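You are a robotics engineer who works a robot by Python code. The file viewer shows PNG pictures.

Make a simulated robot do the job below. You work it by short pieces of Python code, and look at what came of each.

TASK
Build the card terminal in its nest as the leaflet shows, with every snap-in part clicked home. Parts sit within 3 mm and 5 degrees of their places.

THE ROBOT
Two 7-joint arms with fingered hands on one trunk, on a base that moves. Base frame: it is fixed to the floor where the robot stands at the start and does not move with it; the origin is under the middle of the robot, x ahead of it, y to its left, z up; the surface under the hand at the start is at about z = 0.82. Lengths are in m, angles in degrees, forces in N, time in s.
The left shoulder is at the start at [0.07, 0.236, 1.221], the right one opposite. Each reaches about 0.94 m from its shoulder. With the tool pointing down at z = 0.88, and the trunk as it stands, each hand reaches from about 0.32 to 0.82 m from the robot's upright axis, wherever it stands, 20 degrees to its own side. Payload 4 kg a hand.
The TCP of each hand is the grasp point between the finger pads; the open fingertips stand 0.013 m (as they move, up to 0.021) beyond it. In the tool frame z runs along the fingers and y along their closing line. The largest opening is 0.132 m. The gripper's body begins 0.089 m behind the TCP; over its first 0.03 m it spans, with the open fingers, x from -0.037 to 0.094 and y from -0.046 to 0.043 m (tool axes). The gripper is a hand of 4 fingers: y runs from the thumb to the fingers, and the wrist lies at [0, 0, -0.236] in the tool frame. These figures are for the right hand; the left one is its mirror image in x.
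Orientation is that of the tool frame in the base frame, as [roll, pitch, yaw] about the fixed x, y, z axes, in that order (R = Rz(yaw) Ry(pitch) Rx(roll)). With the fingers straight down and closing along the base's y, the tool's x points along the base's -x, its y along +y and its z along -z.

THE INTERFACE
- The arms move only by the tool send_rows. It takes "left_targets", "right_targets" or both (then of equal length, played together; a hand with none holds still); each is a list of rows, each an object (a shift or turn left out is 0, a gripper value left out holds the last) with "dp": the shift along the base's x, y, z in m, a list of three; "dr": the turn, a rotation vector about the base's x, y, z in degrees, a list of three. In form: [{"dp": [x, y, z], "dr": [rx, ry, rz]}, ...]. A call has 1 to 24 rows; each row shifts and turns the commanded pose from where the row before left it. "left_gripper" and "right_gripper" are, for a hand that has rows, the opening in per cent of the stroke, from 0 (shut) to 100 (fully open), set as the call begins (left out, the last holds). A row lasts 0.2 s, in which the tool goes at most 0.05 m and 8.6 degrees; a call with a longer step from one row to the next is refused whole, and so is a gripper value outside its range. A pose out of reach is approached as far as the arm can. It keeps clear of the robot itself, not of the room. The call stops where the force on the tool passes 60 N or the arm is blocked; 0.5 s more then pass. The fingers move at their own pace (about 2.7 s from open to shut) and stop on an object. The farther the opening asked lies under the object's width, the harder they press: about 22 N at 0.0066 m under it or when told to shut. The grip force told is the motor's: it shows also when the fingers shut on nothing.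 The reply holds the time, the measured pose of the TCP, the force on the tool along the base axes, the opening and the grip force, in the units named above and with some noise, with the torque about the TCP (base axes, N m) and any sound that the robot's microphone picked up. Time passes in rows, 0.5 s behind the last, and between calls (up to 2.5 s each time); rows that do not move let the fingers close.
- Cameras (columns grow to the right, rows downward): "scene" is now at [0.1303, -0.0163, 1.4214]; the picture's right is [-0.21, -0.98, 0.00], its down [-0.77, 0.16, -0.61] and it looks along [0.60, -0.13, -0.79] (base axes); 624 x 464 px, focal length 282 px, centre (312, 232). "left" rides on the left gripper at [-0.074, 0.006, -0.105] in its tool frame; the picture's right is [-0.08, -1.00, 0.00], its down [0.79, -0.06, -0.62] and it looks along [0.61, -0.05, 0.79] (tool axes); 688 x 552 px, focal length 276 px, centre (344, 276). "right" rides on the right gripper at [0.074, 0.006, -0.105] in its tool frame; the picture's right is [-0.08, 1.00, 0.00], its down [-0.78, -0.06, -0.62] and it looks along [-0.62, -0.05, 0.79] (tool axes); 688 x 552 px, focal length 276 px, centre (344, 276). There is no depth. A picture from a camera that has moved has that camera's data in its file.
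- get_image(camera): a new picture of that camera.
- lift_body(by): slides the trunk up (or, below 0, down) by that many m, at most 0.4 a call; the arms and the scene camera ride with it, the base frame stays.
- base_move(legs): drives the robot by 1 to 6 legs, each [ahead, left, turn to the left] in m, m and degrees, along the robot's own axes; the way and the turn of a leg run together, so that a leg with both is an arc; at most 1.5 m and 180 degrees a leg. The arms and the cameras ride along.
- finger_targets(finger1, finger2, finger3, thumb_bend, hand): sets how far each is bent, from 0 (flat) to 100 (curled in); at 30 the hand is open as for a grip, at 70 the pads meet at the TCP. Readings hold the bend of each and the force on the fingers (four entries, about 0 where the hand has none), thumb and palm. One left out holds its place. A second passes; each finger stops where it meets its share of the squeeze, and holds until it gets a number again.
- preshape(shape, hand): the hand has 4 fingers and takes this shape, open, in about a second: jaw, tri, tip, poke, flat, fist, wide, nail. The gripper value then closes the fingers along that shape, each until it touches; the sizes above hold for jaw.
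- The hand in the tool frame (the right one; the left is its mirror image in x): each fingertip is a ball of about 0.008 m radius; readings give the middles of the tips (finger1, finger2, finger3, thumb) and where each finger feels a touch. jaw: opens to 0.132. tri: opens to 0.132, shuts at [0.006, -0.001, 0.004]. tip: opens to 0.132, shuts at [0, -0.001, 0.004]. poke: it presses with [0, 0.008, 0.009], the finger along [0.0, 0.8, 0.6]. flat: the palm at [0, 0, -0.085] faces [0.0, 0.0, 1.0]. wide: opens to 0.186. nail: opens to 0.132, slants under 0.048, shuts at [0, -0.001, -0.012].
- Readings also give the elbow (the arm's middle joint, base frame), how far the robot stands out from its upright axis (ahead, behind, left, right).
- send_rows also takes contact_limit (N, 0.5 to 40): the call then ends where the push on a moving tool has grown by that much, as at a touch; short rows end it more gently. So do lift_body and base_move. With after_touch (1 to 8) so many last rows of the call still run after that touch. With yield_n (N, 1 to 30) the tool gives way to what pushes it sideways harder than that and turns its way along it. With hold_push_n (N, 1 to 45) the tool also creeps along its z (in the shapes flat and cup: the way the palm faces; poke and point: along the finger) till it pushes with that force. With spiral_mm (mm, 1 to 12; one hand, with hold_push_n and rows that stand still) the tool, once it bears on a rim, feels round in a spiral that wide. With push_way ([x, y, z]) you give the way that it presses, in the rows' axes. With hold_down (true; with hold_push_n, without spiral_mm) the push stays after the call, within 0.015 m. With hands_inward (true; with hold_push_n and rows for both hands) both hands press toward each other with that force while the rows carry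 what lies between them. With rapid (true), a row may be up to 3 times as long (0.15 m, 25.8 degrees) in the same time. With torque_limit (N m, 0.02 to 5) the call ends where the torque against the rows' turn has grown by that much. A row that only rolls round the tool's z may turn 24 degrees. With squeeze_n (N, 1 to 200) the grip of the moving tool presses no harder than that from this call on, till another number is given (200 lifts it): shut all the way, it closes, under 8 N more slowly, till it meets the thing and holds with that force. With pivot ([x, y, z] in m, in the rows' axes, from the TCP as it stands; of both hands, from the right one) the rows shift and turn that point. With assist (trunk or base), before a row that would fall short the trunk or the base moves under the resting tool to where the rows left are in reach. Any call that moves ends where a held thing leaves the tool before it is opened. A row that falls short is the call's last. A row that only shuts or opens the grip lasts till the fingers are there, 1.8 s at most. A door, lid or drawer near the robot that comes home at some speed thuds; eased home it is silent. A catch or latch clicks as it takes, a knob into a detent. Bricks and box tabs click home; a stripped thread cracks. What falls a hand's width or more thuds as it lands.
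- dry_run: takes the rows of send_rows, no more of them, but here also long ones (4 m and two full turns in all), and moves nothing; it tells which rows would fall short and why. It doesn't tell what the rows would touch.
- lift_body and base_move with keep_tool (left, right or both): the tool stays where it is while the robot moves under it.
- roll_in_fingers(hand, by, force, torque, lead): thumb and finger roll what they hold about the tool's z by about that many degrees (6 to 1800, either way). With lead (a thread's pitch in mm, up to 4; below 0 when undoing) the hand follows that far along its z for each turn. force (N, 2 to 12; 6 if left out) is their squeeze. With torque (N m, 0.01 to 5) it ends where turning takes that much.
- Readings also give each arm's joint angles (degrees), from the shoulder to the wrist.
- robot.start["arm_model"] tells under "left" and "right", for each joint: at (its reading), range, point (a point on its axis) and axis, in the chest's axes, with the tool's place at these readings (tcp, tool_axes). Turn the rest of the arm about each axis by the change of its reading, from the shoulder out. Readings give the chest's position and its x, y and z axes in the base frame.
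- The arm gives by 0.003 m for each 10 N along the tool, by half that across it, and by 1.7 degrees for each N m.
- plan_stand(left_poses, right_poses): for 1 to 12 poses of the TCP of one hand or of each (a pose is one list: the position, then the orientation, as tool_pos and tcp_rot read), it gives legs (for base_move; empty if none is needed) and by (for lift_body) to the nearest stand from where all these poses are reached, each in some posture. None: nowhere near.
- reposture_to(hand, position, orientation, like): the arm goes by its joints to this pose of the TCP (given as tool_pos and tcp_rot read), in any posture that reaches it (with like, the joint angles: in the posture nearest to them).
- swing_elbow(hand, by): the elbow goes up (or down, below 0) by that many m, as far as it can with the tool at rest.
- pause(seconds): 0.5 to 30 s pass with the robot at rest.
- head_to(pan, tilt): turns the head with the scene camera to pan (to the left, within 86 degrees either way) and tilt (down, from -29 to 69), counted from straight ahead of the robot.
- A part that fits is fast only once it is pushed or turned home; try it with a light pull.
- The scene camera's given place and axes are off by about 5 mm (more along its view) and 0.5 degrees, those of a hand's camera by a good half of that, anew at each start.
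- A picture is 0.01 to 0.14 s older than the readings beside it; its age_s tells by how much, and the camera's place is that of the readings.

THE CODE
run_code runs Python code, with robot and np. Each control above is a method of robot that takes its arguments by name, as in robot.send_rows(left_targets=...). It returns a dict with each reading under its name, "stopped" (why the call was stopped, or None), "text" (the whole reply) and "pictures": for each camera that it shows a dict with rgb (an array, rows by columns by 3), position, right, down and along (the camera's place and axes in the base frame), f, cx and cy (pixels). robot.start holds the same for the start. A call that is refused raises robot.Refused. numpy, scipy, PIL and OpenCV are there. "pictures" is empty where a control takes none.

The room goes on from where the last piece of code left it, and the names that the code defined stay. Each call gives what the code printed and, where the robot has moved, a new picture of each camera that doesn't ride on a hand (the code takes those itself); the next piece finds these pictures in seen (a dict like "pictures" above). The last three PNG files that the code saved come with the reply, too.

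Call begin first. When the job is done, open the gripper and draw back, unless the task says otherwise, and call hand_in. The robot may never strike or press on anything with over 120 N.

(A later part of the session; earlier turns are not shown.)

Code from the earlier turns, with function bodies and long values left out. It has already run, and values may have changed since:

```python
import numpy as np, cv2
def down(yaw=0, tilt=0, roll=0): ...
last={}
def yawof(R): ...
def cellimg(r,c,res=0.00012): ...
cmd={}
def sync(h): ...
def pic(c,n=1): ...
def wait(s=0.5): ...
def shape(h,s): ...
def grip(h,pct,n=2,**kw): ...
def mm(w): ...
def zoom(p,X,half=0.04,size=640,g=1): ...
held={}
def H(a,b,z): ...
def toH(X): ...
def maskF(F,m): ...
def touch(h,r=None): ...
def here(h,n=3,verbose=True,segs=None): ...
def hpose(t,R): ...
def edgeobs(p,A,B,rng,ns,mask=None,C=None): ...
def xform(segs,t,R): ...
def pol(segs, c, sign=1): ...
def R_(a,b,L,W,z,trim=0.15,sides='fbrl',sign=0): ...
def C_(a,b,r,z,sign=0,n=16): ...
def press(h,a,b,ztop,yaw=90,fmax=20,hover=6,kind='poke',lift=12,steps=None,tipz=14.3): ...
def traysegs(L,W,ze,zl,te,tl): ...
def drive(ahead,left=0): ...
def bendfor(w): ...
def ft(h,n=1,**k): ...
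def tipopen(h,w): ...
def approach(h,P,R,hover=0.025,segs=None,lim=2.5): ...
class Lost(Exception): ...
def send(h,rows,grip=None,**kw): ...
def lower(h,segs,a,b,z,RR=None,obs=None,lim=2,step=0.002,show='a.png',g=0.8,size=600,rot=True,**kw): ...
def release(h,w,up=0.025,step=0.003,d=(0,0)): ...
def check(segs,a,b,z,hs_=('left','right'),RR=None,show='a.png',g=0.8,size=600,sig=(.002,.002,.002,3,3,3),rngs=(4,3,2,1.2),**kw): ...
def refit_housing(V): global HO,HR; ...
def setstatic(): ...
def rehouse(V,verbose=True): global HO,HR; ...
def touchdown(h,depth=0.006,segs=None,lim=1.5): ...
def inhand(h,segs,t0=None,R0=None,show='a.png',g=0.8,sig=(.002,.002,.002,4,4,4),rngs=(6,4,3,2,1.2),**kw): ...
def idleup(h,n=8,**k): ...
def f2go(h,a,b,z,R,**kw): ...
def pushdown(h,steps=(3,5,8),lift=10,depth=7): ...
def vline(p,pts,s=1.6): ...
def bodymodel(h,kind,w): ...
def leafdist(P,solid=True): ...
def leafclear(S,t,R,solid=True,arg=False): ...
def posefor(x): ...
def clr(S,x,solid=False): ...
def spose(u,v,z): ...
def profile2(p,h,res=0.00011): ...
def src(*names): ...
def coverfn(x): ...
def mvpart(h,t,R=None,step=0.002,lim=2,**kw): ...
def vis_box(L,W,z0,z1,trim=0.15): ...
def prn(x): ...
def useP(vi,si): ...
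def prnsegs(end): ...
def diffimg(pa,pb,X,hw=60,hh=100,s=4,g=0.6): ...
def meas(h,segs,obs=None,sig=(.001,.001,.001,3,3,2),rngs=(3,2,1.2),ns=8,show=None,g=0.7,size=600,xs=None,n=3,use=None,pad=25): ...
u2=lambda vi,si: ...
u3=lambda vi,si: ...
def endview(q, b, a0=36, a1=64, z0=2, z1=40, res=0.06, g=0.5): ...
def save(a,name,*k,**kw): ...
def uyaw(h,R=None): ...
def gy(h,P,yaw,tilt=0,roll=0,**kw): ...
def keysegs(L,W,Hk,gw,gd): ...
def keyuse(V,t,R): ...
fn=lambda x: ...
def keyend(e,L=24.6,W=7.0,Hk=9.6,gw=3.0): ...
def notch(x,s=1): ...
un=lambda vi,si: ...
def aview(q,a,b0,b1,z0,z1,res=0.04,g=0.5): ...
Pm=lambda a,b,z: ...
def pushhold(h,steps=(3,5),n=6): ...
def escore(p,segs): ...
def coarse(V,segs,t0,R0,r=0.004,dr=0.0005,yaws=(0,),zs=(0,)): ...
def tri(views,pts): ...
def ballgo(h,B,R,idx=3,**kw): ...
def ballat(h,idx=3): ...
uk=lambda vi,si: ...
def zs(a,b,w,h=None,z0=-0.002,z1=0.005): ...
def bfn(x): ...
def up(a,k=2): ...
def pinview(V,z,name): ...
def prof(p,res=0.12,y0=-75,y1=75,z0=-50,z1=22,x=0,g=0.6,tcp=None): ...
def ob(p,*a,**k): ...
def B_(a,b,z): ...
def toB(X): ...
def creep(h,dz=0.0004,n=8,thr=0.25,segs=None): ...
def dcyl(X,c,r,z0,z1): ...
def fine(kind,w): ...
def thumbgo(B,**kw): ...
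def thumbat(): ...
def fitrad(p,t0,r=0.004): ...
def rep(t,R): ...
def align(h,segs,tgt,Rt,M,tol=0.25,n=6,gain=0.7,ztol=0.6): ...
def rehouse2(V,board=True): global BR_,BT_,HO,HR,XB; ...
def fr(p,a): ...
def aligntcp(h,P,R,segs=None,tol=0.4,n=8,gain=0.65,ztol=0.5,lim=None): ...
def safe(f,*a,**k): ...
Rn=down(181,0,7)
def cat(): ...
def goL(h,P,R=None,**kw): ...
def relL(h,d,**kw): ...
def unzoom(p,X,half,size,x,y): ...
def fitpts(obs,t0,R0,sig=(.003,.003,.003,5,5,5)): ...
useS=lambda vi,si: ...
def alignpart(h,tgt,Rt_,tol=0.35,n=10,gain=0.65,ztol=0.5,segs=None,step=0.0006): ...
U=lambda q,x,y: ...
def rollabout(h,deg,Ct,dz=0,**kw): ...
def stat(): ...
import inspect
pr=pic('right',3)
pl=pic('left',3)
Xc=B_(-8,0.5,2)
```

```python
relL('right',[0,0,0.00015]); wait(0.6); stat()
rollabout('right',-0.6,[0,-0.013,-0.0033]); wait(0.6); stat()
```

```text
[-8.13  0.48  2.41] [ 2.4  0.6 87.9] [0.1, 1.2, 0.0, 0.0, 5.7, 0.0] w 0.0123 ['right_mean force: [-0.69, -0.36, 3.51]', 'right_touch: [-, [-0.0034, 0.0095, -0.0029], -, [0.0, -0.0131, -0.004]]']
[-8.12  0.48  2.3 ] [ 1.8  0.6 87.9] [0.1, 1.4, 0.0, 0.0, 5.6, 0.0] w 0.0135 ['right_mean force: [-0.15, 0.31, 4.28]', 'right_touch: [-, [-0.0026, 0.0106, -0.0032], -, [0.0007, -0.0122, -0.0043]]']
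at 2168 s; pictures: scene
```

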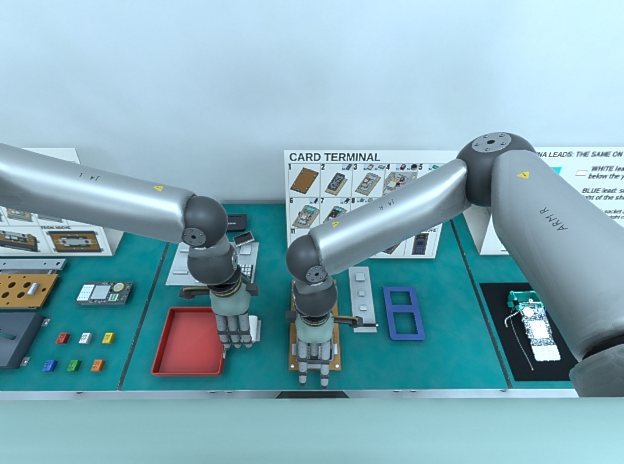

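```python
for i in range(2):
    rollabout('right',-0.8,[0,0.0106,-0.003]); wait(0.6); stat()
```

```text
[-8.11  0.48  2.47] [ 1.   0.6 87.9] [0.1, 2.3, 0.0, 0.0, 5.1, 0.1] w 0.0125 ['right_mean force: [-0.44, 0.02, 2.7]', 'right_touch: [-, [-0.0023, 0.0096, -0.0034], -, [0.0001, -0.0145, -0.0033]]']
[-8.1   0.48  2.65] [ 0.2  0.6 87.9] [0.0, 4.3, 0.0, 0.0, 4.0, 0.1] w 0.0125 ['right_mean force: [-0.74, 0.4, 3.57]', 'right_touch: [-, [-0.0012, 0.0109, -0.003], -, [0.0016, -0.0172, -0.0036]]']
at 2170 s; pictures: scene
```

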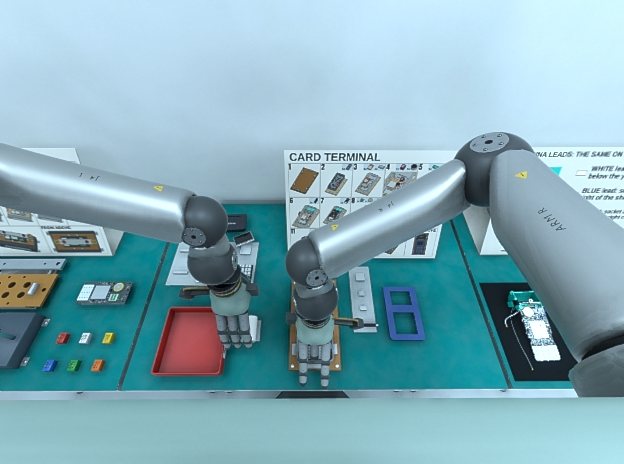

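```python
goL('right',cmd['right'][0]+np.array([0.002,0,0]),None,grip=mm(16.5)); wait(0.6); stat()
pr=pic('right',2); pl=pic('left',2)
save(np.hstack([zoom(pr,Xc,0.04,700),zoom(pl,Xc,0.05,700)]),'a.png',1)
```

```text
[-6.1   0.49  2.65] [ 0.2  0.6 87.9] [0.1, 3.6, 0.0, 0.0, 1.5, 0.0] w 0.0171 ['right_mean force: [0.12, 0.09, 2.71]', 'right_touch: [-, [-0.004, 0.0119, -0.0027], -, [-0.0002, -0.0178, -0.0041]]']
at 2172 s; pictures: scene, a.png
```

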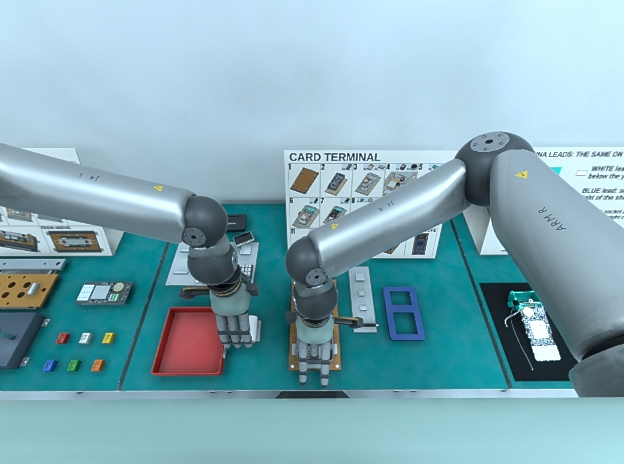

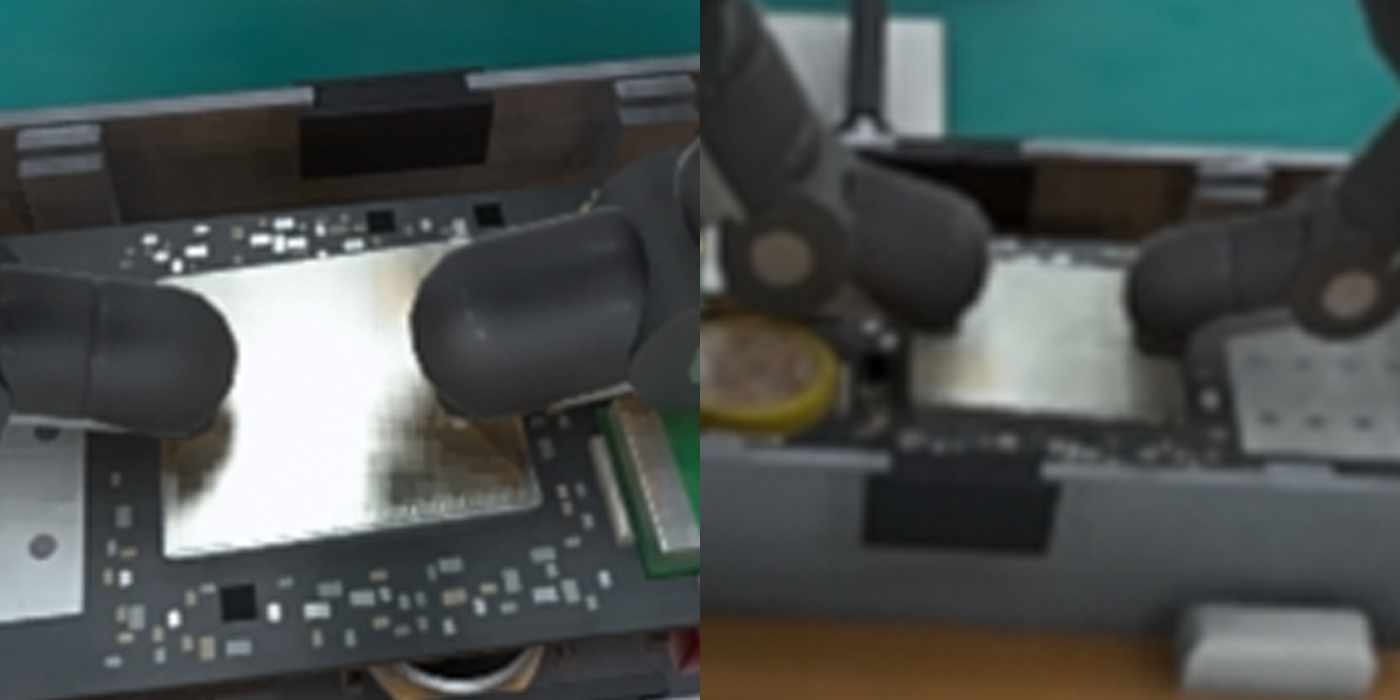

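```python
for w in (21,25.5):
    goL('right',cmd['right'][0]+np.array([0.0024,0,0]),None,grip=mm(w)); wait(0.6); stat()
pr=pic('right',2); pl=pic('left',2)
save(np.hstack([zoom(pr,Xc,0.04,700),zoom(pl,Xc,0.05,700)]),'a.png',1)
```

```text
[-3.7   0.5   2.65] [ 0.2  0.6 87.9] [0.0, 2.9, 0.0, 0.0, 5.6, 0.0] w 0.0209 ['right_mean force: [-0.79, 0.22, 2.18]', 'right_touch: [-, [-0.0018, 0.0131, -0.0036], -, [0.0013, -0.0192, -0.0046]]']
[-1.3   0.5   2.65] [ 0.2  0.6 87.9] [0.0, 2.7, 0.1, 0.1, 2.7, 0.0] w 0.0281 ['right_mean force: [-0.56, 0.62, 5.1]', 'right_touch: [-, [-0.0038, 0.0184, -0.0029], -, [0.0042, -0.024, -0.004]]']
at 2177 s; pictures: scene, a.png
```

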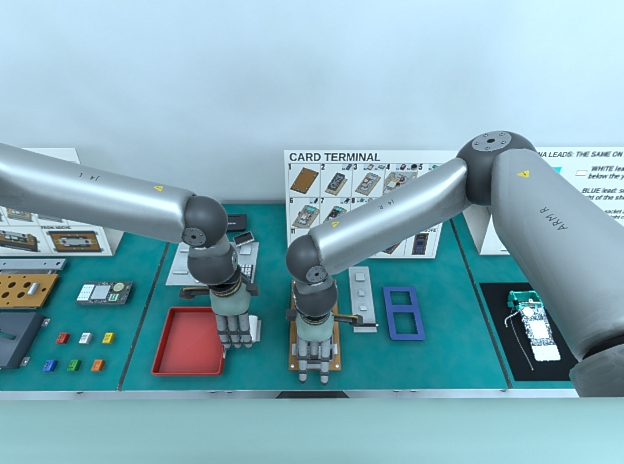

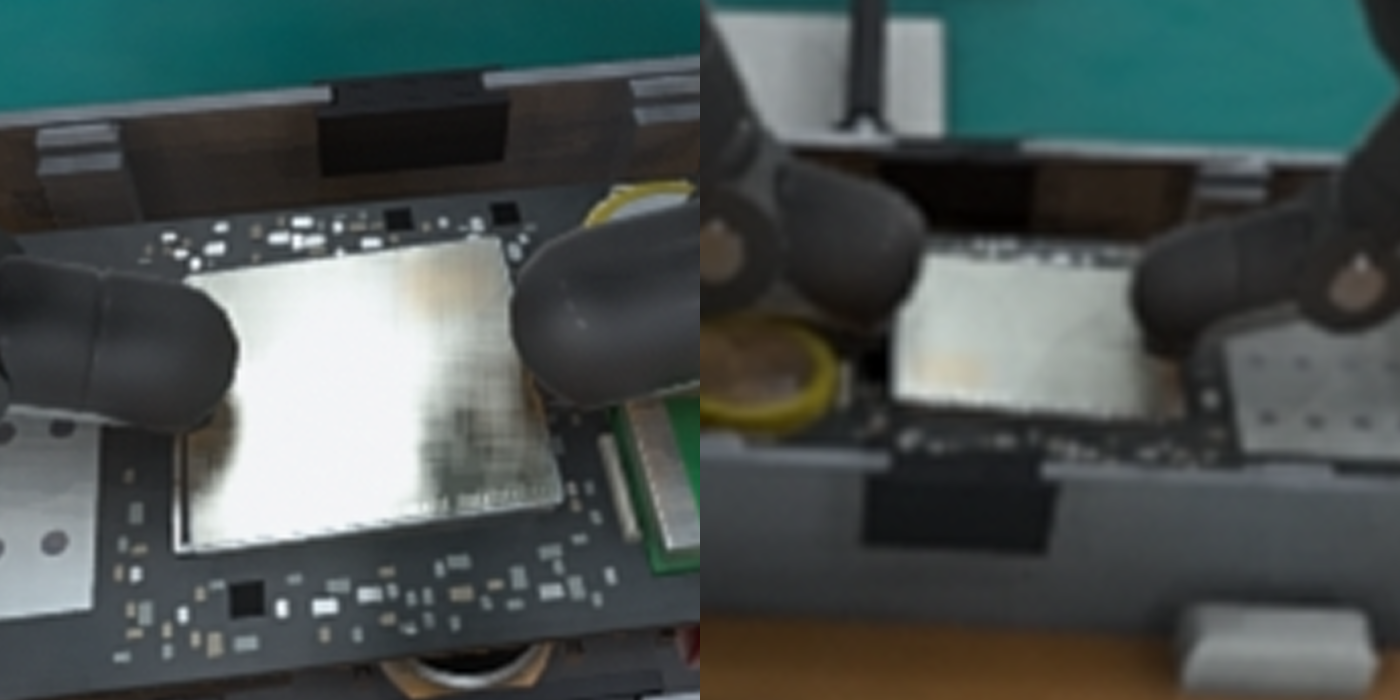

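```python
goL('right',cmd['right'][0]+np.array([0.0008,0,0]),None,grip=mm(32)); wait(0.6); stat()
pr=pic('right',2); pl=pic('left',2)
save(np.hstack([zoom(pr,Xc,0.04,700),zoom(pl,Xc,0.05,700)]),'a.png',1)
```

```text
>> heard: pop
[-0.5   0.51  2.65] [ 0.2  0.6 87.9] [0.0, 2.7, 0.1, 0.1, 5.9, 0.1] w 0.0324 ['right_mean force: [-3.91, 1.27, 2.74]', 'right_touch: [-, [-0.0026, 0.0188, -0.0037], -, [0.0051, -0.0257, -0.0037]]']
at 2180 s; pictures: scene, a.png
```

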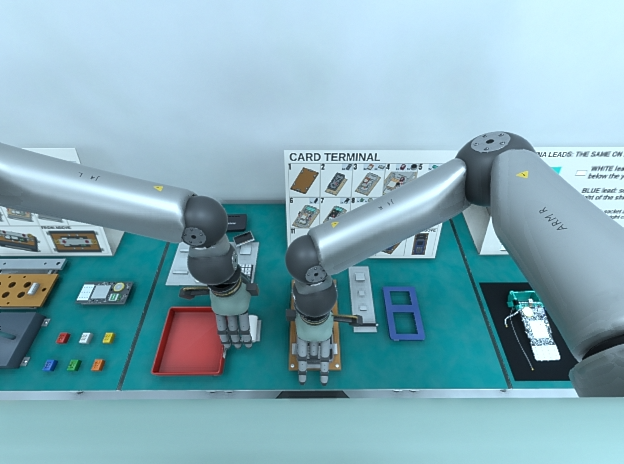

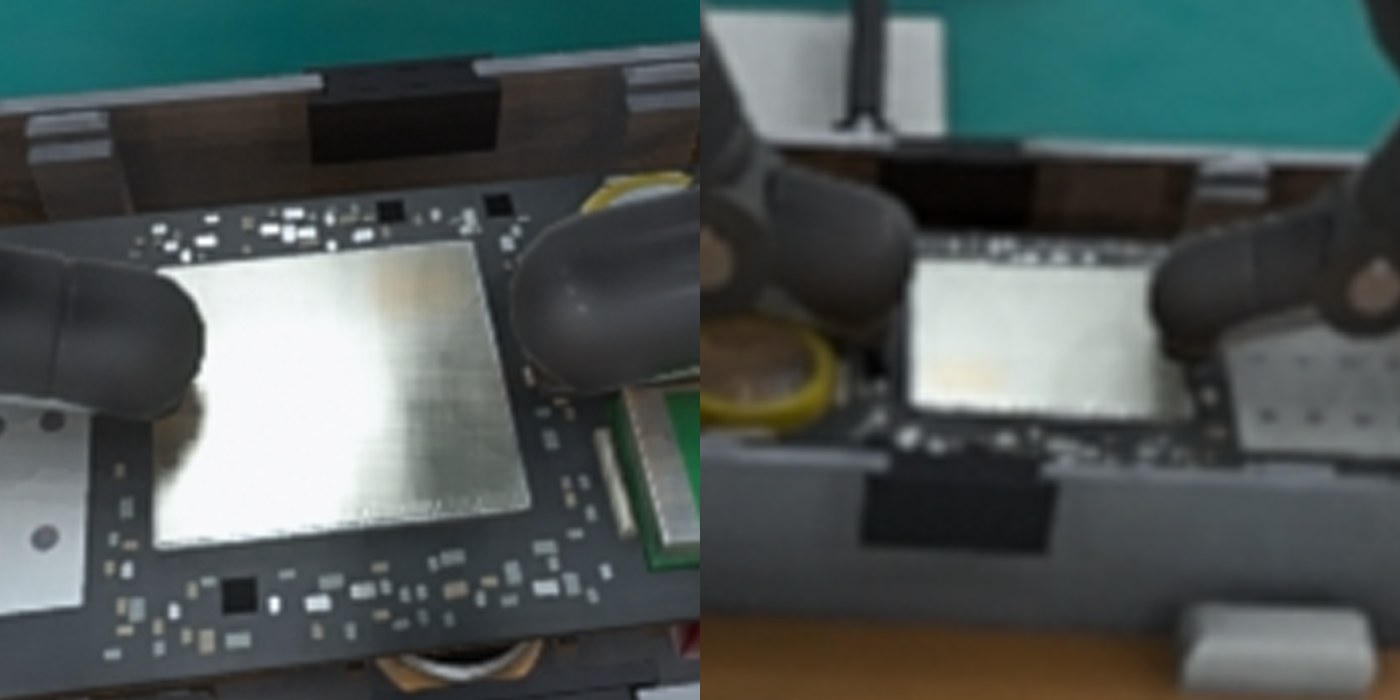

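```python
relL('right',[-0.0003,0,0.002]); wait(0.5); stat()
relL('right',[0,0,0.006]); wait(0.5); stat()
relL('right',[0,0,0.02]); wait(0.5); stat()
pr=pic('right',3); pl=pic('left',3)
Xc=B_(8,0.5,2)
save(np.hstack([zoom(pr,Xc,0.055,800),zoom(pl,Xc,0.055,800)]),'a.png',1)
```

```text
[-0.8   0.51  4.65] [ 0.2  0.6 87.9] [0.1, 1.4, 0.0, 0.1, 6.6, 0.1] w 0.032 ['right_mean force: [-5.51, 1.5, 1.89]', 'right_touch: [-, [-0.0032, 0.0195, -0.0015], -, [0.006, -0.0271, -0.0042]]']
[-0.8   0.51 10.65] [ 0.2  0.6 87.9] [0.1, 0.0, 0.0, 0.0, 5.0, 0.0] w 0.0326 ['right_mean force: [-4.28, 1.64, 1.3]', 'right_touch: [-, -, -, [0.005, -0.0272, -0.0032]]']
[-0.8   0.51 30.65] [ 0.2  0.6 87.9] [0.1, 0.0, 0.0, 0.1, 0.0, 0.0] w 0.0333 ['right_mean force: [0.12, -0.28, -0.22]']
at 2183 s; pictures: scene, a.png
```

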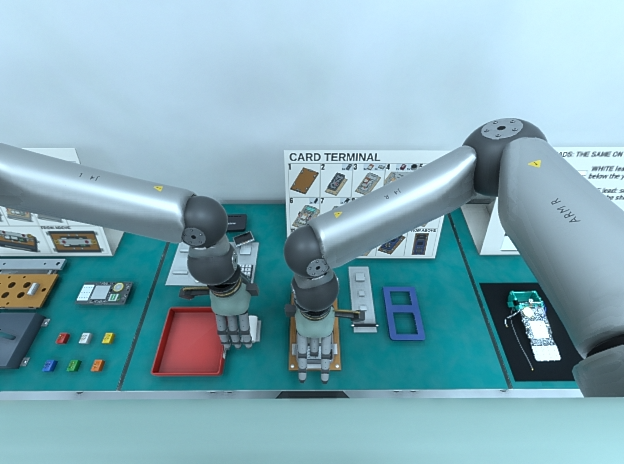

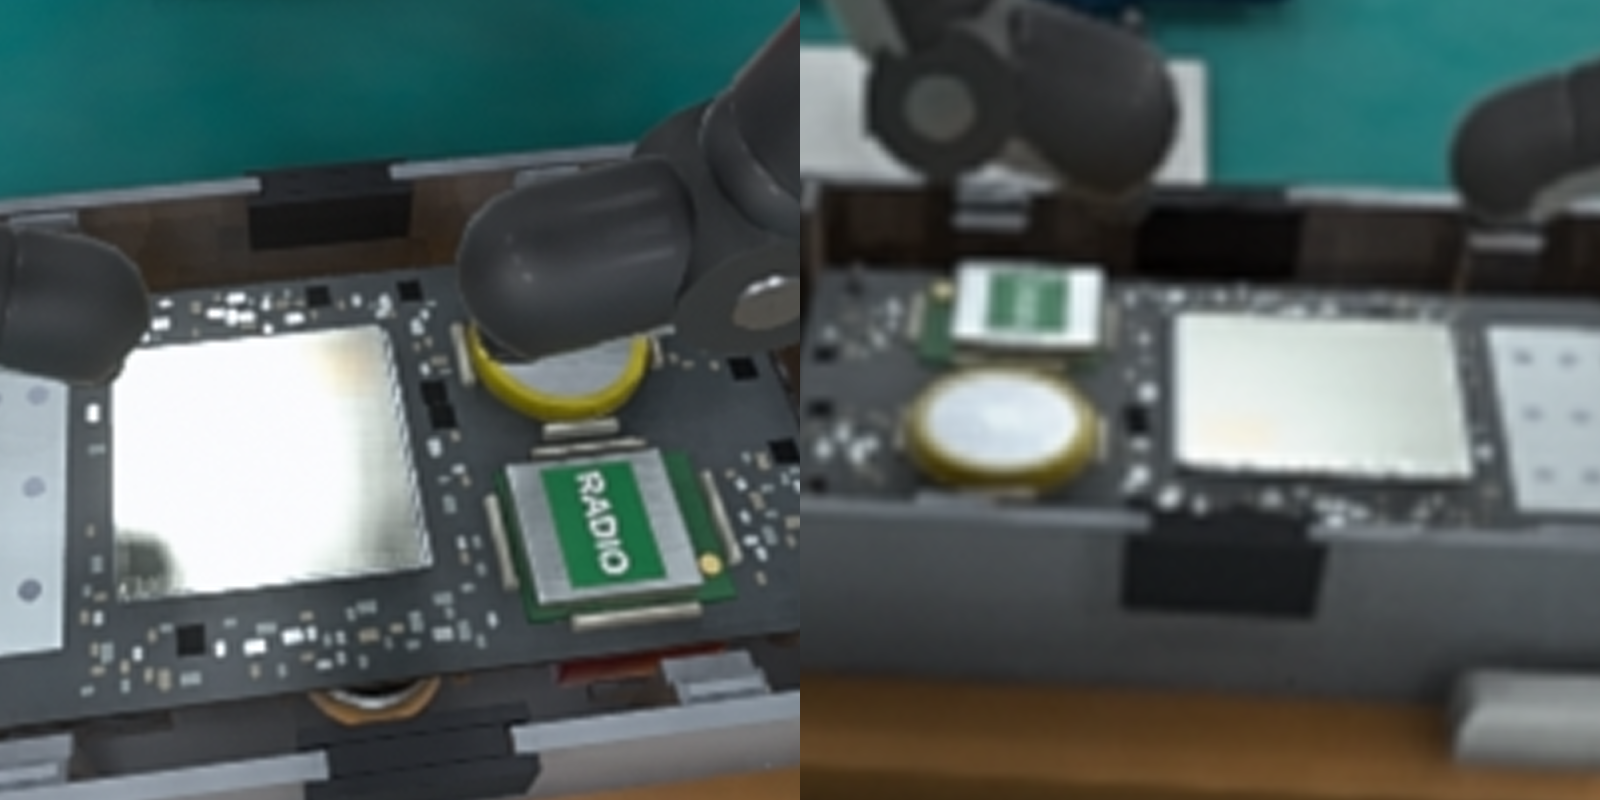

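```python
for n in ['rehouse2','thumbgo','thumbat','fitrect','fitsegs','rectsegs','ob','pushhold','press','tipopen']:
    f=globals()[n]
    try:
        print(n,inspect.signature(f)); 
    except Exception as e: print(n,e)
print(Rn, yawof(Rn))
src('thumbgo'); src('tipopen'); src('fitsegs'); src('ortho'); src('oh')
```

```text
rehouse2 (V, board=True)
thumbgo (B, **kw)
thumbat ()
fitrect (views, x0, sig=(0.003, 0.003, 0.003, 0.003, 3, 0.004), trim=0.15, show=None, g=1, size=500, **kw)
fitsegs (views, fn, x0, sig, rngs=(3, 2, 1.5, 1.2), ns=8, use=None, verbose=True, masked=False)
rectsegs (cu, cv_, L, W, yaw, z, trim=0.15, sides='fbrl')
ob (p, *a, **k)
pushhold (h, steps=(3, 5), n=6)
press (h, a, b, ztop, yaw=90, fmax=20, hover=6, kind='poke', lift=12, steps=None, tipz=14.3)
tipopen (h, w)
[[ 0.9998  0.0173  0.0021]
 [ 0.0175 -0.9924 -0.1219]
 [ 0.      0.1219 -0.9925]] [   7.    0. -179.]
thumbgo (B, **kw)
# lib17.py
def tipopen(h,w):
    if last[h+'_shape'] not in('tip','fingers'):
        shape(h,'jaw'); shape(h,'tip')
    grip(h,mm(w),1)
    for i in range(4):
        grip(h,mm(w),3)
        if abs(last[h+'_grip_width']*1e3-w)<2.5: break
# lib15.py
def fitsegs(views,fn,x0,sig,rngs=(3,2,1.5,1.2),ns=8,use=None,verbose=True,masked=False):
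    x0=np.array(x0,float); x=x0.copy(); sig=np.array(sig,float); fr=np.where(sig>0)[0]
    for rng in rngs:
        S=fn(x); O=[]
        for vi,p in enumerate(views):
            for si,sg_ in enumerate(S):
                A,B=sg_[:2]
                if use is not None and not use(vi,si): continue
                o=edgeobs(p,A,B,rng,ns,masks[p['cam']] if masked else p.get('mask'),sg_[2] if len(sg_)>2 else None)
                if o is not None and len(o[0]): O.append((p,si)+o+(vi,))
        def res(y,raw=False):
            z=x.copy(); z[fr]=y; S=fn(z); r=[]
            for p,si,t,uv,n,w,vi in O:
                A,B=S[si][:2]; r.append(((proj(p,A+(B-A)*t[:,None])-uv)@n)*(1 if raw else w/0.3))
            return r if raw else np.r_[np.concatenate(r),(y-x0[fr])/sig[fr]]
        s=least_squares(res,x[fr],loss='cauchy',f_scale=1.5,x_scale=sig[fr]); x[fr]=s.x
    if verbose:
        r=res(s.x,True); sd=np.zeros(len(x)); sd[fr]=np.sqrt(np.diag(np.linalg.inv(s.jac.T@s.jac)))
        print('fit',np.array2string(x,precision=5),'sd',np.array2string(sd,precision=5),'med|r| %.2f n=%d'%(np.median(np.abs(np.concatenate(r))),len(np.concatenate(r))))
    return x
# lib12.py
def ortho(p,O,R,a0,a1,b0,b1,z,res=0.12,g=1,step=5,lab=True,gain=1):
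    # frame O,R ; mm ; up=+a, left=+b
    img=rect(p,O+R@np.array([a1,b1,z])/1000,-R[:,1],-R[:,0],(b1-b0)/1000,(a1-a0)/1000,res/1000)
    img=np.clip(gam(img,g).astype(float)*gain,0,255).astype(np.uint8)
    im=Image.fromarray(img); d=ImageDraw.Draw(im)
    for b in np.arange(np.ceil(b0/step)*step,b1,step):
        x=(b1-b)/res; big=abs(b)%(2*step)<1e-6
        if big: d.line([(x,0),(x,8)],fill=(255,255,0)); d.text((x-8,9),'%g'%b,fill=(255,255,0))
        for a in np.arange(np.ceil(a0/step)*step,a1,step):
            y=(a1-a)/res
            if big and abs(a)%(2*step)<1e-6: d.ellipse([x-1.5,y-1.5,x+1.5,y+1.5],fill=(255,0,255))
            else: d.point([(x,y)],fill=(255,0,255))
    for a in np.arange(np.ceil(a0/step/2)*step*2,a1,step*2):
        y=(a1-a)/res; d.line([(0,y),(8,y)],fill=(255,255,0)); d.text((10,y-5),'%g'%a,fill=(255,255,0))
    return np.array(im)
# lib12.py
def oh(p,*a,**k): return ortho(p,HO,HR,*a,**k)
at 2183 s; pictures: none, as the robot has not moved
```

```python
relL('right',[0,0,0.02])
grip('right',100,6,squeeze_n=8); tipopen('right',110)
goL('right',B_(0,0,0)+np.array([0,0,0.042]),down(90)); wait(0.5)
pr=here('right',3); pl=here('left',3)
V=[pr,pl]
rehouse2(V,board=True)
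save(np.hstack([ob(pr,-35,55,-36,36,2,res=0.1),ob(pl,-35,55,-36,36,2,res=0.1)]),'a.png',1)
```

```text
right loc: pts 28/38 edges 80 corr [-0.8  0.7  0.3] sd [0.09 0.06 0.1 ] tcp [0.5602 0.0704 0.8865] [-0.06  0.13 89.76]
left loc: pts 46/51 edges 71 corr [ 0.6 -0.7 -0.9] sd [0.2  0.21 0.2 ] tcp [0.5939 0.2354 0.894 ] [-0.11 -0.02 90.2 ]
pose [0.5897 0.0691 0.8293] [ 0.   0.  -0.1] moved [-0.09  0.18  0.  ] [ 0.    0.   -0.02]
pose [0.5601 0.069  0.846 ] [0.   0.   0.17] moved [0.21 0.41 0.  ] [0.   0.   0.27]
board in H [-29.59  -0.09  16.7 ]
at 2193 s; pictures: scene, a.png
```

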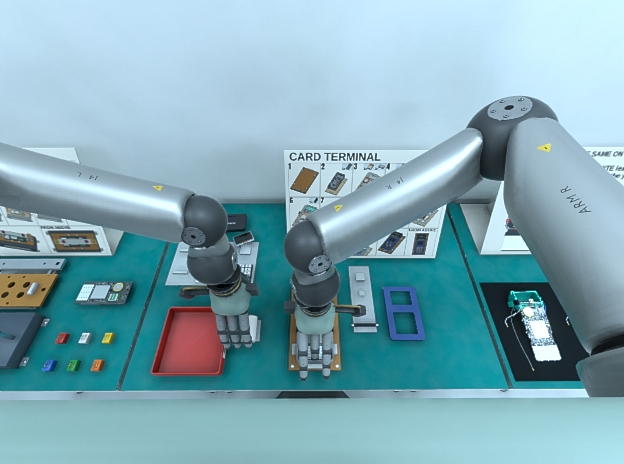

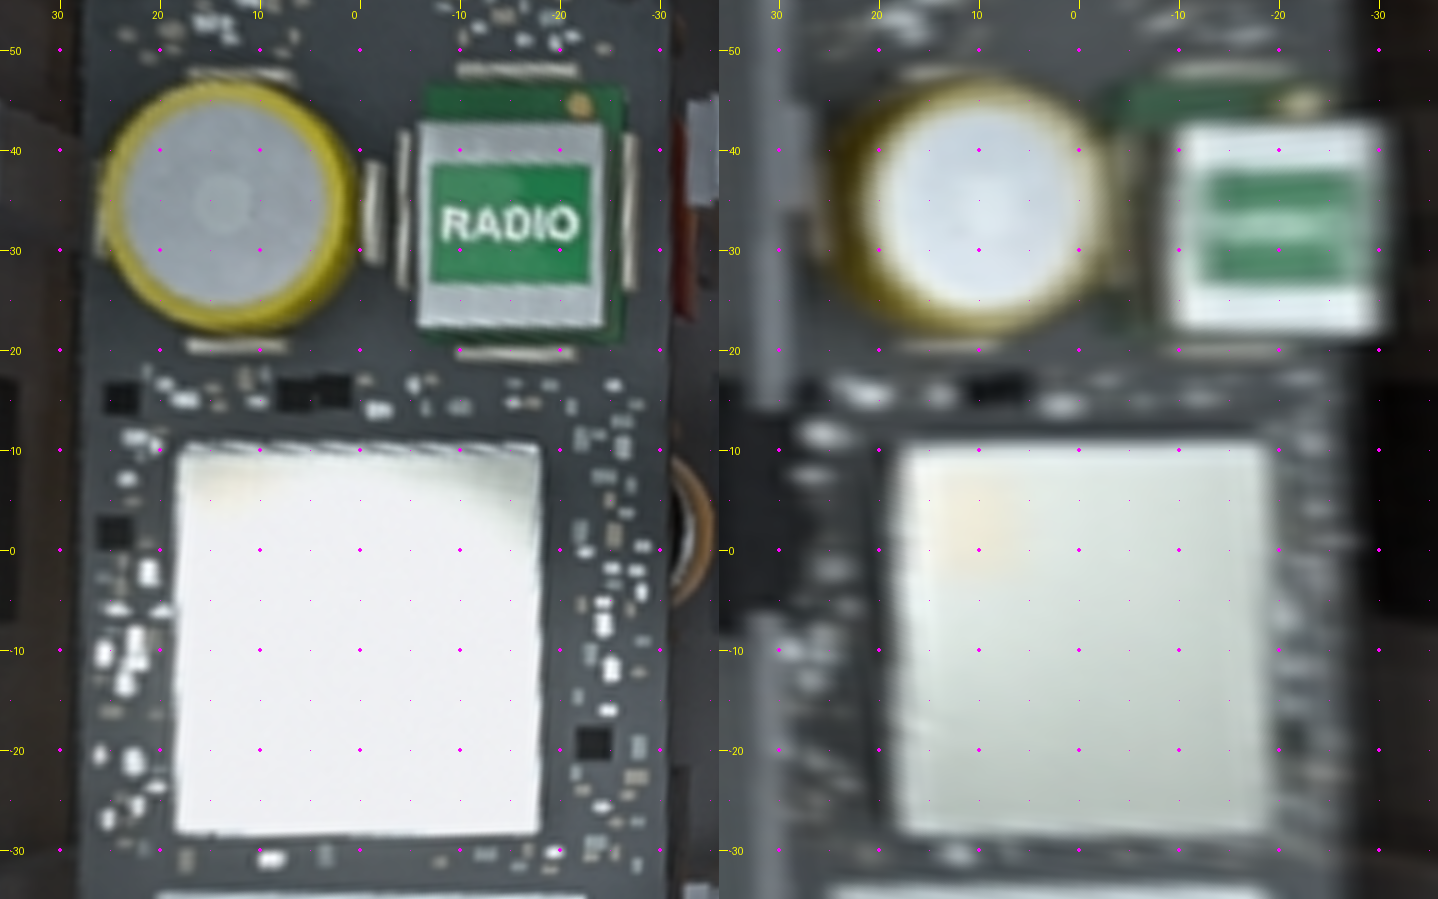

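```python
import dis
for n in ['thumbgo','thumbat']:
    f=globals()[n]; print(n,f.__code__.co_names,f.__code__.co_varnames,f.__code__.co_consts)
dis.dis(thumbgo)
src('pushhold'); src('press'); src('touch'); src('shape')
```

```text
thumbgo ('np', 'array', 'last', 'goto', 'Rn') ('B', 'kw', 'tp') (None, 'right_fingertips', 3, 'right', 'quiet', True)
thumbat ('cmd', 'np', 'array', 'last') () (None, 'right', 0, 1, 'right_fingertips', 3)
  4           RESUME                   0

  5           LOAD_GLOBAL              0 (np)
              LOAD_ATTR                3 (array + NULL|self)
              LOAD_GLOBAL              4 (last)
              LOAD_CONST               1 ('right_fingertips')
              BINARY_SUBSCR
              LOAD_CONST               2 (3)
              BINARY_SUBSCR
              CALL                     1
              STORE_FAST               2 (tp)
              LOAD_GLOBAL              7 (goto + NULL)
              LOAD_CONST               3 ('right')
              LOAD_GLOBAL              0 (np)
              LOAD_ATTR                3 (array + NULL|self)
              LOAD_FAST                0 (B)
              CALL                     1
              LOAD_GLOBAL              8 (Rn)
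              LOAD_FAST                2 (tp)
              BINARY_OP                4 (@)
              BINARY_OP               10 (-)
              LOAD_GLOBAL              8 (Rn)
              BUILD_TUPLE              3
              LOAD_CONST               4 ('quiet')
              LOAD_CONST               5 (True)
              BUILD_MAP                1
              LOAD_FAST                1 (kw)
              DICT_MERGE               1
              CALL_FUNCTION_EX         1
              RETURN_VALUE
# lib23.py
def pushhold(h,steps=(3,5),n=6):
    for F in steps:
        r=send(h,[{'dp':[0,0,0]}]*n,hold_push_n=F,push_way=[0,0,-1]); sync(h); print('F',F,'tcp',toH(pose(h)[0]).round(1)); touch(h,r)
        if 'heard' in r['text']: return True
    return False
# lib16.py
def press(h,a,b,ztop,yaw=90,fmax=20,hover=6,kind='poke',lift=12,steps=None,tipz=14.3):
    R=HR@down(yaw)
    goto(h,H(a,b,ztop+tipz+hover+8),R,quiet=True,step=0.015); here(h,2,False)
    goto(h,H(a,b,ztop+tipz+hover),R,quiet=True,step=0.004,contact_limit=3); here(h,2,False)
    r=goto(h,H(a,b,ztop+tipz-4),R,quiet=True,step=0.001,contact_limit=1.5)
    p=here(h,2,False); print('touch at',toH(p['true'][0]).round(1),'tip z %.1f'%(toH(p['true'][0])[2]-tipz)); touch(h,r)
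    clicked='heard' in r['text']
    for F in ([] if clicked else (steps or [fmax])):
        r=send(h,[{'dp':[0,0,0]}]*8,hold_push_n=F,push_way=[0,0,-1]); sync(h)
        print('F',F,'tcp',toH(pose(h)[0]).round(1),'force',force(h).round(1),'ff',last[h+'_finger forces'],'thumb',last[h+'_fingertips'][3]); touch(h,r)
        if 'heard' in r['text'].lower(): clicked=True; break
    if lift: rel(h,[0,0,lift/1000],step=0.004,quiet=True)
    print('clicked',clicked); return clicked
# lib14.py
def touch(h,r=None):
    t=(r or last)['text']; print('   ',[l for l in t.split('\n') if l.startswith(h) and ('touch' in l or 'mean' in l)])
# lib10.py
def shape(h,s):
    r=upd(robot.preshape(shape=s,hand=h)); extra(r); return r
at 2193 s; pictures: none, as the robot has not moved
```

```python
shape('right','jaw'); grip('right',mm(60),8)
Rn=down(90,0,8)
def tpress(X,steps=(3,5,8),hover=0.004,lift=0.010,h='right'):
    X=np.array(X,float)
    safe(thumbgo,X+np.array([0,0,0.008+hover+0.006])); wait(0.5); here(h,2,False)
    thumbgo(X+np.array([0,0,0.008+hover]),step=0.003,contact_limit=1.5); wait(0.5); here(h,2,False)
    print('hover at',toH(thumbat()).round(1),'want',toH(X).round(1))
    r=thumbgo(X+np.array([0,0,0.008-0.0015]),step=0.0007,contact_limit=1.0)
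    sync(h); print('touch: ball bottom',(toH(thumbat())-[0,0,8]).round(1),last[h+'_finger forces']); touch(h,r)
    ok='snap' in r['text']
    if not ok: ok=pushhold(h,steps)
    print('end: ball bottom',(toH(thumbat())-[0,0,8]).round(1),last[h+'_finger forces'],'clicked',ok)
    if lift: relL(h,[0,0,lift],step=0.003)
    return ok
tpress(B_(-8.8,0,2.1))
```

```text
hover at [-40.6  -2.4  30.5] want [-38.4  -0.1  18.8]
   >> heard: snap | stopped in row 4 (right hand): the force on the tool changed by as much as was asked; the commanded pose now lies on the row's line, as far along as the tool got
touch: ball bottom [-39.3  -0.1  23.7] [0.0, 0.0, 0.0, 0.0, 0.1, 0.0]
    []
end: ball bottom [-39.3  -0.1  23.7] [0.0, 0.0, 0.0, 0.0, 0.1, 0.0] clicked True
at 2204 s; pictures: scene
```

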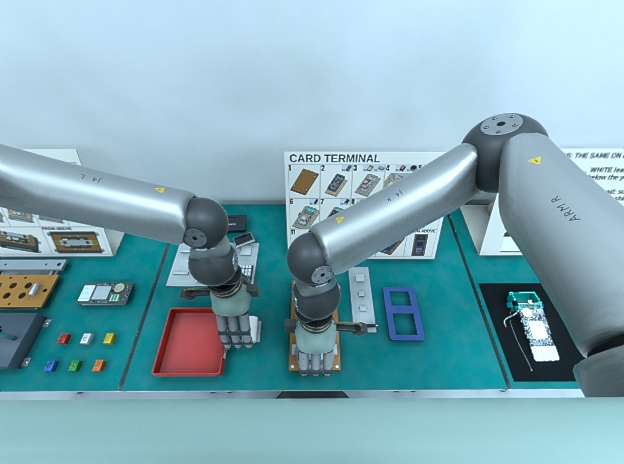

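```python
pr=here('right',2); pl=pic('left',2)
save(np.hstack([zoom(pr,B_(8,0,2),0.055,700),zoom(pl,B_(8,0,2),0.055,700)]),'a.png',1)
print(last['right_fingertips'],last['right_grip_width'])
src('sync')
```

```text
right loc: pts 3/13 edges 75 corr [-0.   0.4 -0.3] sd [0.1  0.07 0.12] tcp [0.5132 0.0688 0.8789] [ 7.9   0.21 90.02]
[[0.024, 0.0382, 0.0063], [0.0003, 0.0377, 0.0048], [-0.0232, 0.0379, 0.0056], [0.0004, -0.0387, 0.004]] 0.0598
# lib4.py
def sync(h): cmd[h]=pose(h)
at 2204 s; pictures: scene, a.png
```

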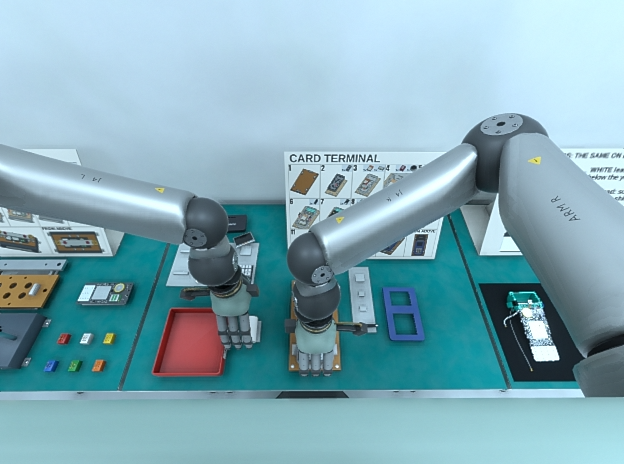

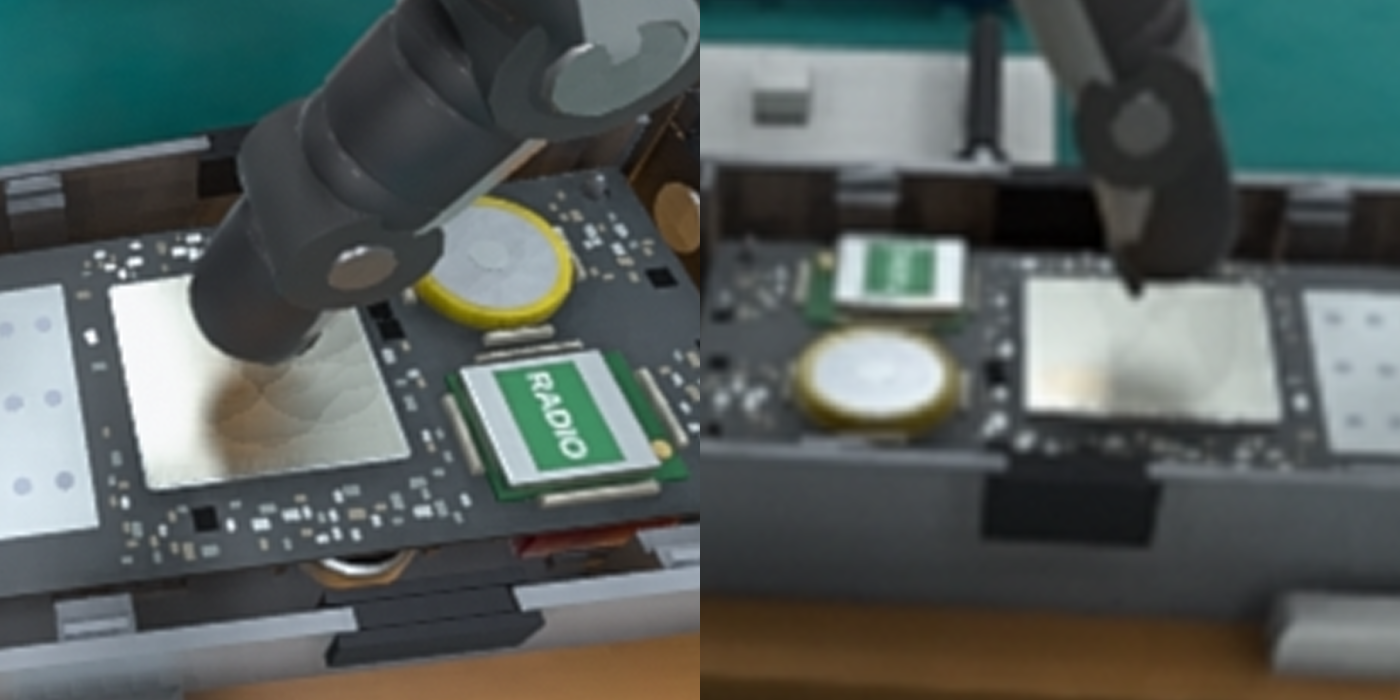

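```python
def tpress(X,steps=(3,5,8),hover=0.004,lift=0.010,h='right'):
    # X: point for the thumb nail to press on
    X=np.array(X,float)+Rn@np.array([0,0.005,0])*[1,1,0]; N=0.0125
    safe(thumbgo,X+np.array([0,0,N+hover+0.005])); wait(0.5); here(h,2,False)
    thumbgo(X+np.array([0,0,N+hover]),step=0.003,contact_limit=1.5); wait(0.5); here(h,2,False)
    print('hover at',(toH(thumbat())-[0,0,N*1e3]).round(1),'want',toH(X).round(1))
    r=thumbgo(X+np.array([0,0,N-0.003]),step=0.0007,contact_limit=1.0)
    sync(h); print('touch: nail z',(toH(thumbat())-[0,0,N*1e3]).round(1),last[h+'_finger forces']); touch(h,r)
    ok='snap' in r['text']
    if not ok: ok=pushhold(h,steps)
    print('end: nail',(toH(thumbat())-[0,0,N*1e3]).round(1),last[h+'_finger forces'],'clicked',ok)
    if lift: relL(h,[0,0,lift],step=0.003)
    return ok
tpress(B_(33,-15.5,4.5))
```

```text
hover at [ -1.2 -14.6  24.8] want [ -1.5 -15.4  21.2]
   >> heard: snap | stopped in row 10 (right hand): the force on the tool changed by as much as was asked; the commanded pose now lies on the row's line, as far along as the tool got
touch: nail z [ -1.  -15.9  19.5] [0.0, 0.0, 0.0, 0.0, 0.1, 0.0]
    []
end: nail [ -1.  -15.9  19.5] [0.0, 0.0, 0.0, 0.0, 0.1, 0.0] clicked True
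at 2212 s; pictures: scene
```

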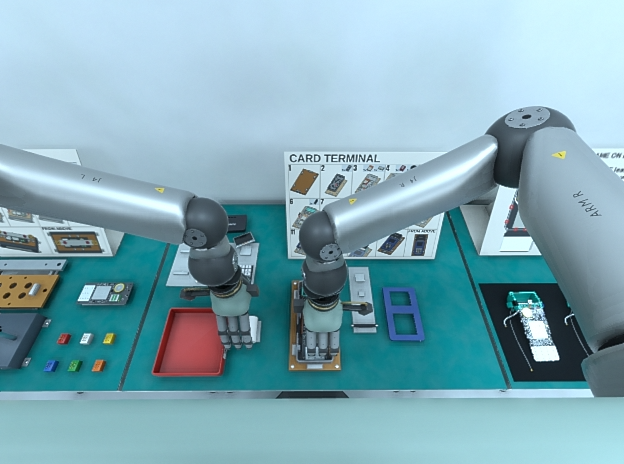

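```python
tpress(B_(34,12.5,4.0),steps=(4,7))
tpress(B_(-8.8,0,2.1),steps=(4,7))
```

```text
hover at [-0.8 12.6 24.1] want [-0.6 12.6 20.7]
   >> stopped in row 10 (right hand): the force on the tool changed by as much as was asked; the commanded pose now lies on the row's line, as far along as the tool got
touch: nail z [-0.8 11.3 20.9] [0.1, 0.1, 0.1, 0.1, 0.0, 0.0]
    []
F 4 tcp [-39.5  12.   41.1]
    ['right_mean force: [0.0, -0.06, 3.13]', 'right_touch: [-, -, -, [0.0007, -0.0432, 0.0144]]']
F 7 tcp [-39.4  12.5  41.3]
    ['right_mean force: [-0.18, 0.03, 6.98]', 'right_touch: [-, -, -, [0.0037, -0.0443, 0.0142]]']
end: nail [-1.  13.  20.4] [0.1, 0.1, 0.0, 0.0, 7.1, 0.0] clicked False
hover at [-43.4  -0.5  22.5] want [-43.3  -0.1  18.8]
   >> stopped in row 7 (right hand): the force on the tool changed by as much as was asked; the commanded pose now lies on the row's line, as far along as the tool got
touch: nail z [-44.7   1.2  17.9] [0.0, 0.0, 0.0, 0.0, 0.0, 0.1]
    []
F 4 tcp [-83.2   0.7  39.4]
    ['right_mean force: [-0.1, 0.1, 3.11]', 'right_touch: [-, -, -, [0.0012, -0.0439, 0.0142]]']
F 7 tcp [-83.1   0.7  39.3]
    ['right_mean force: [-0.56, -0.05, 6.68]', 'right_touch: [-, -, -, [0.0014, -0.0432, 0.0143]]']
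end: nail [-45.1   1.8  18. ] [0.0, 0.1, 0.1, 0.0, 7.3, 0.0] clicked False
at 2232 s; pictures: scene
```

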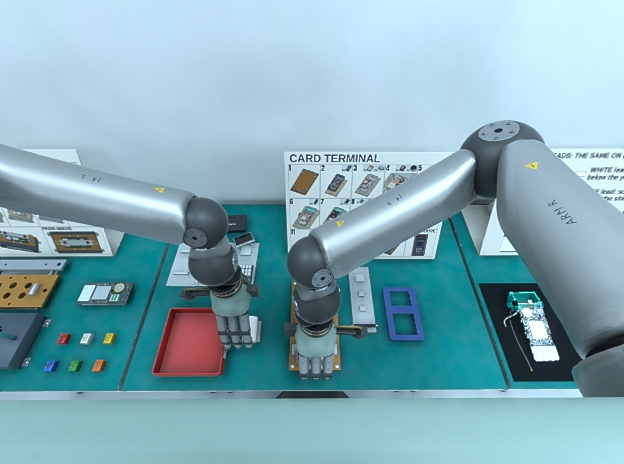

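```python
relL('right',[0,0,0.03]); grip('right',100,8)
goL('right',H(-10,-40,0)*[1,1,0]+[0,0,0.915],down(90))
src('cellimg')
ims=[cellimg(1,2),cellimg(1,3),cellimg(1,4),cellimg(2,0),cellimg(2,1),cellimg(2,2),cellimg(2,3),cellimg(2,4)]
print([i.shape for i in ims])
save(np.hstack(ims[0:3]),'a.png',1); save(np.hstack(ims[3:6]),'b.png',1); save(np.hstack(ims[6:8]),'c.png',1)
```

```text
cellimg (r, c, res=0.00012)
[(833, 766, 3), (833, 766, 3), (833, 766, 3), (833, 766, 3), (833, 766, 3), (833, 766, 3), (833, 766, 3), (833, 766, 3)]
at 2236 s; pictures: scene, c.png
```

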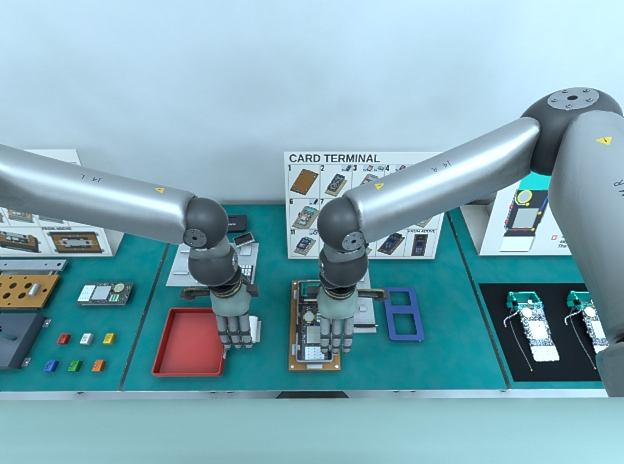

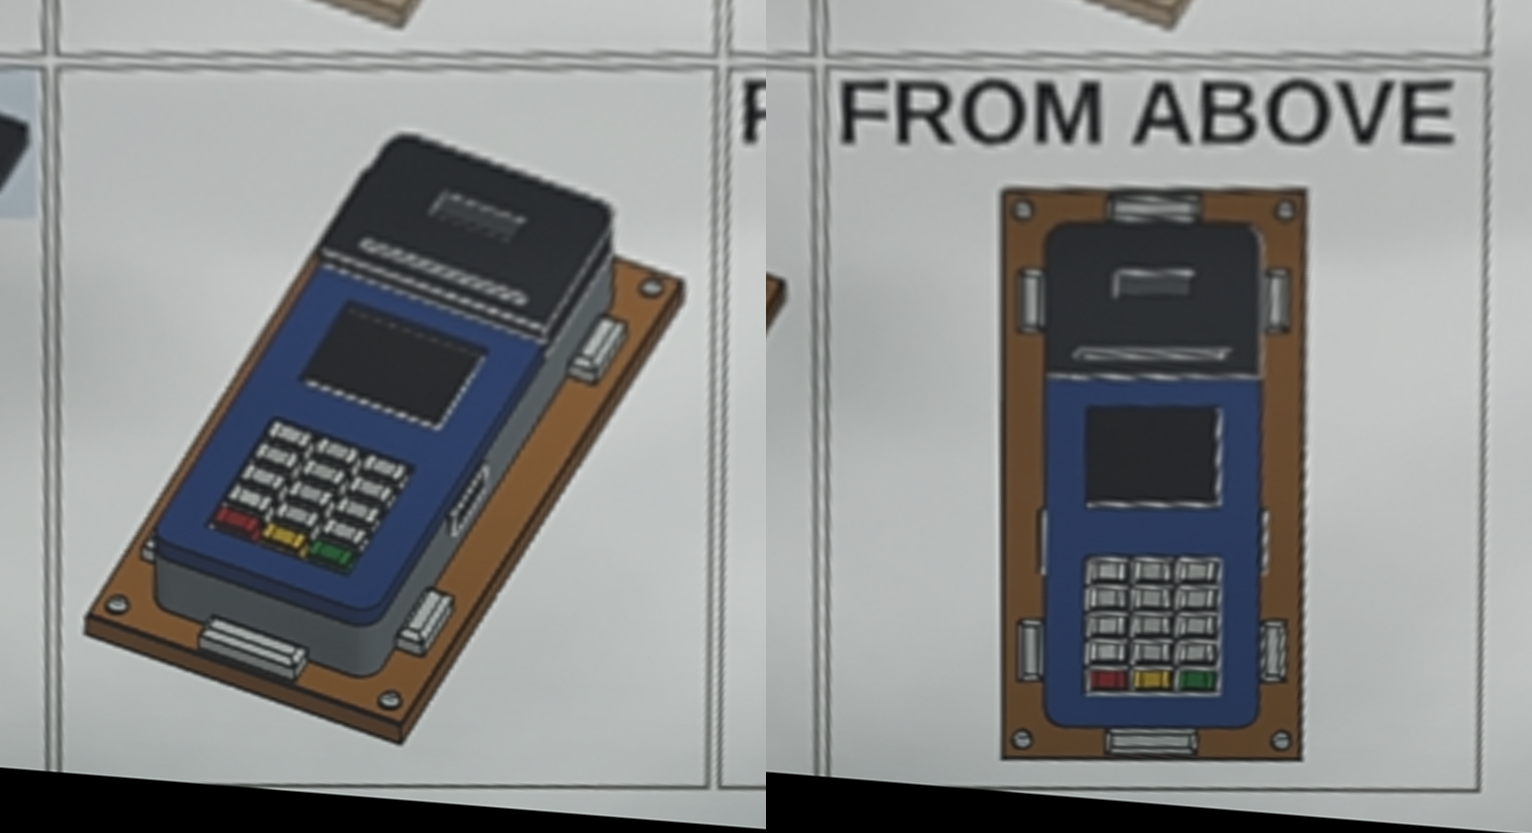

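```python
save(np.hstack(ims[1:3]),'a.png',1); save(np.hstack(ims[3:5]),'b.png',0.9); save(ims[5],'c.png',0.9)
```

```text
at 2236 s; pictures: a.png, b.png, c.png
```

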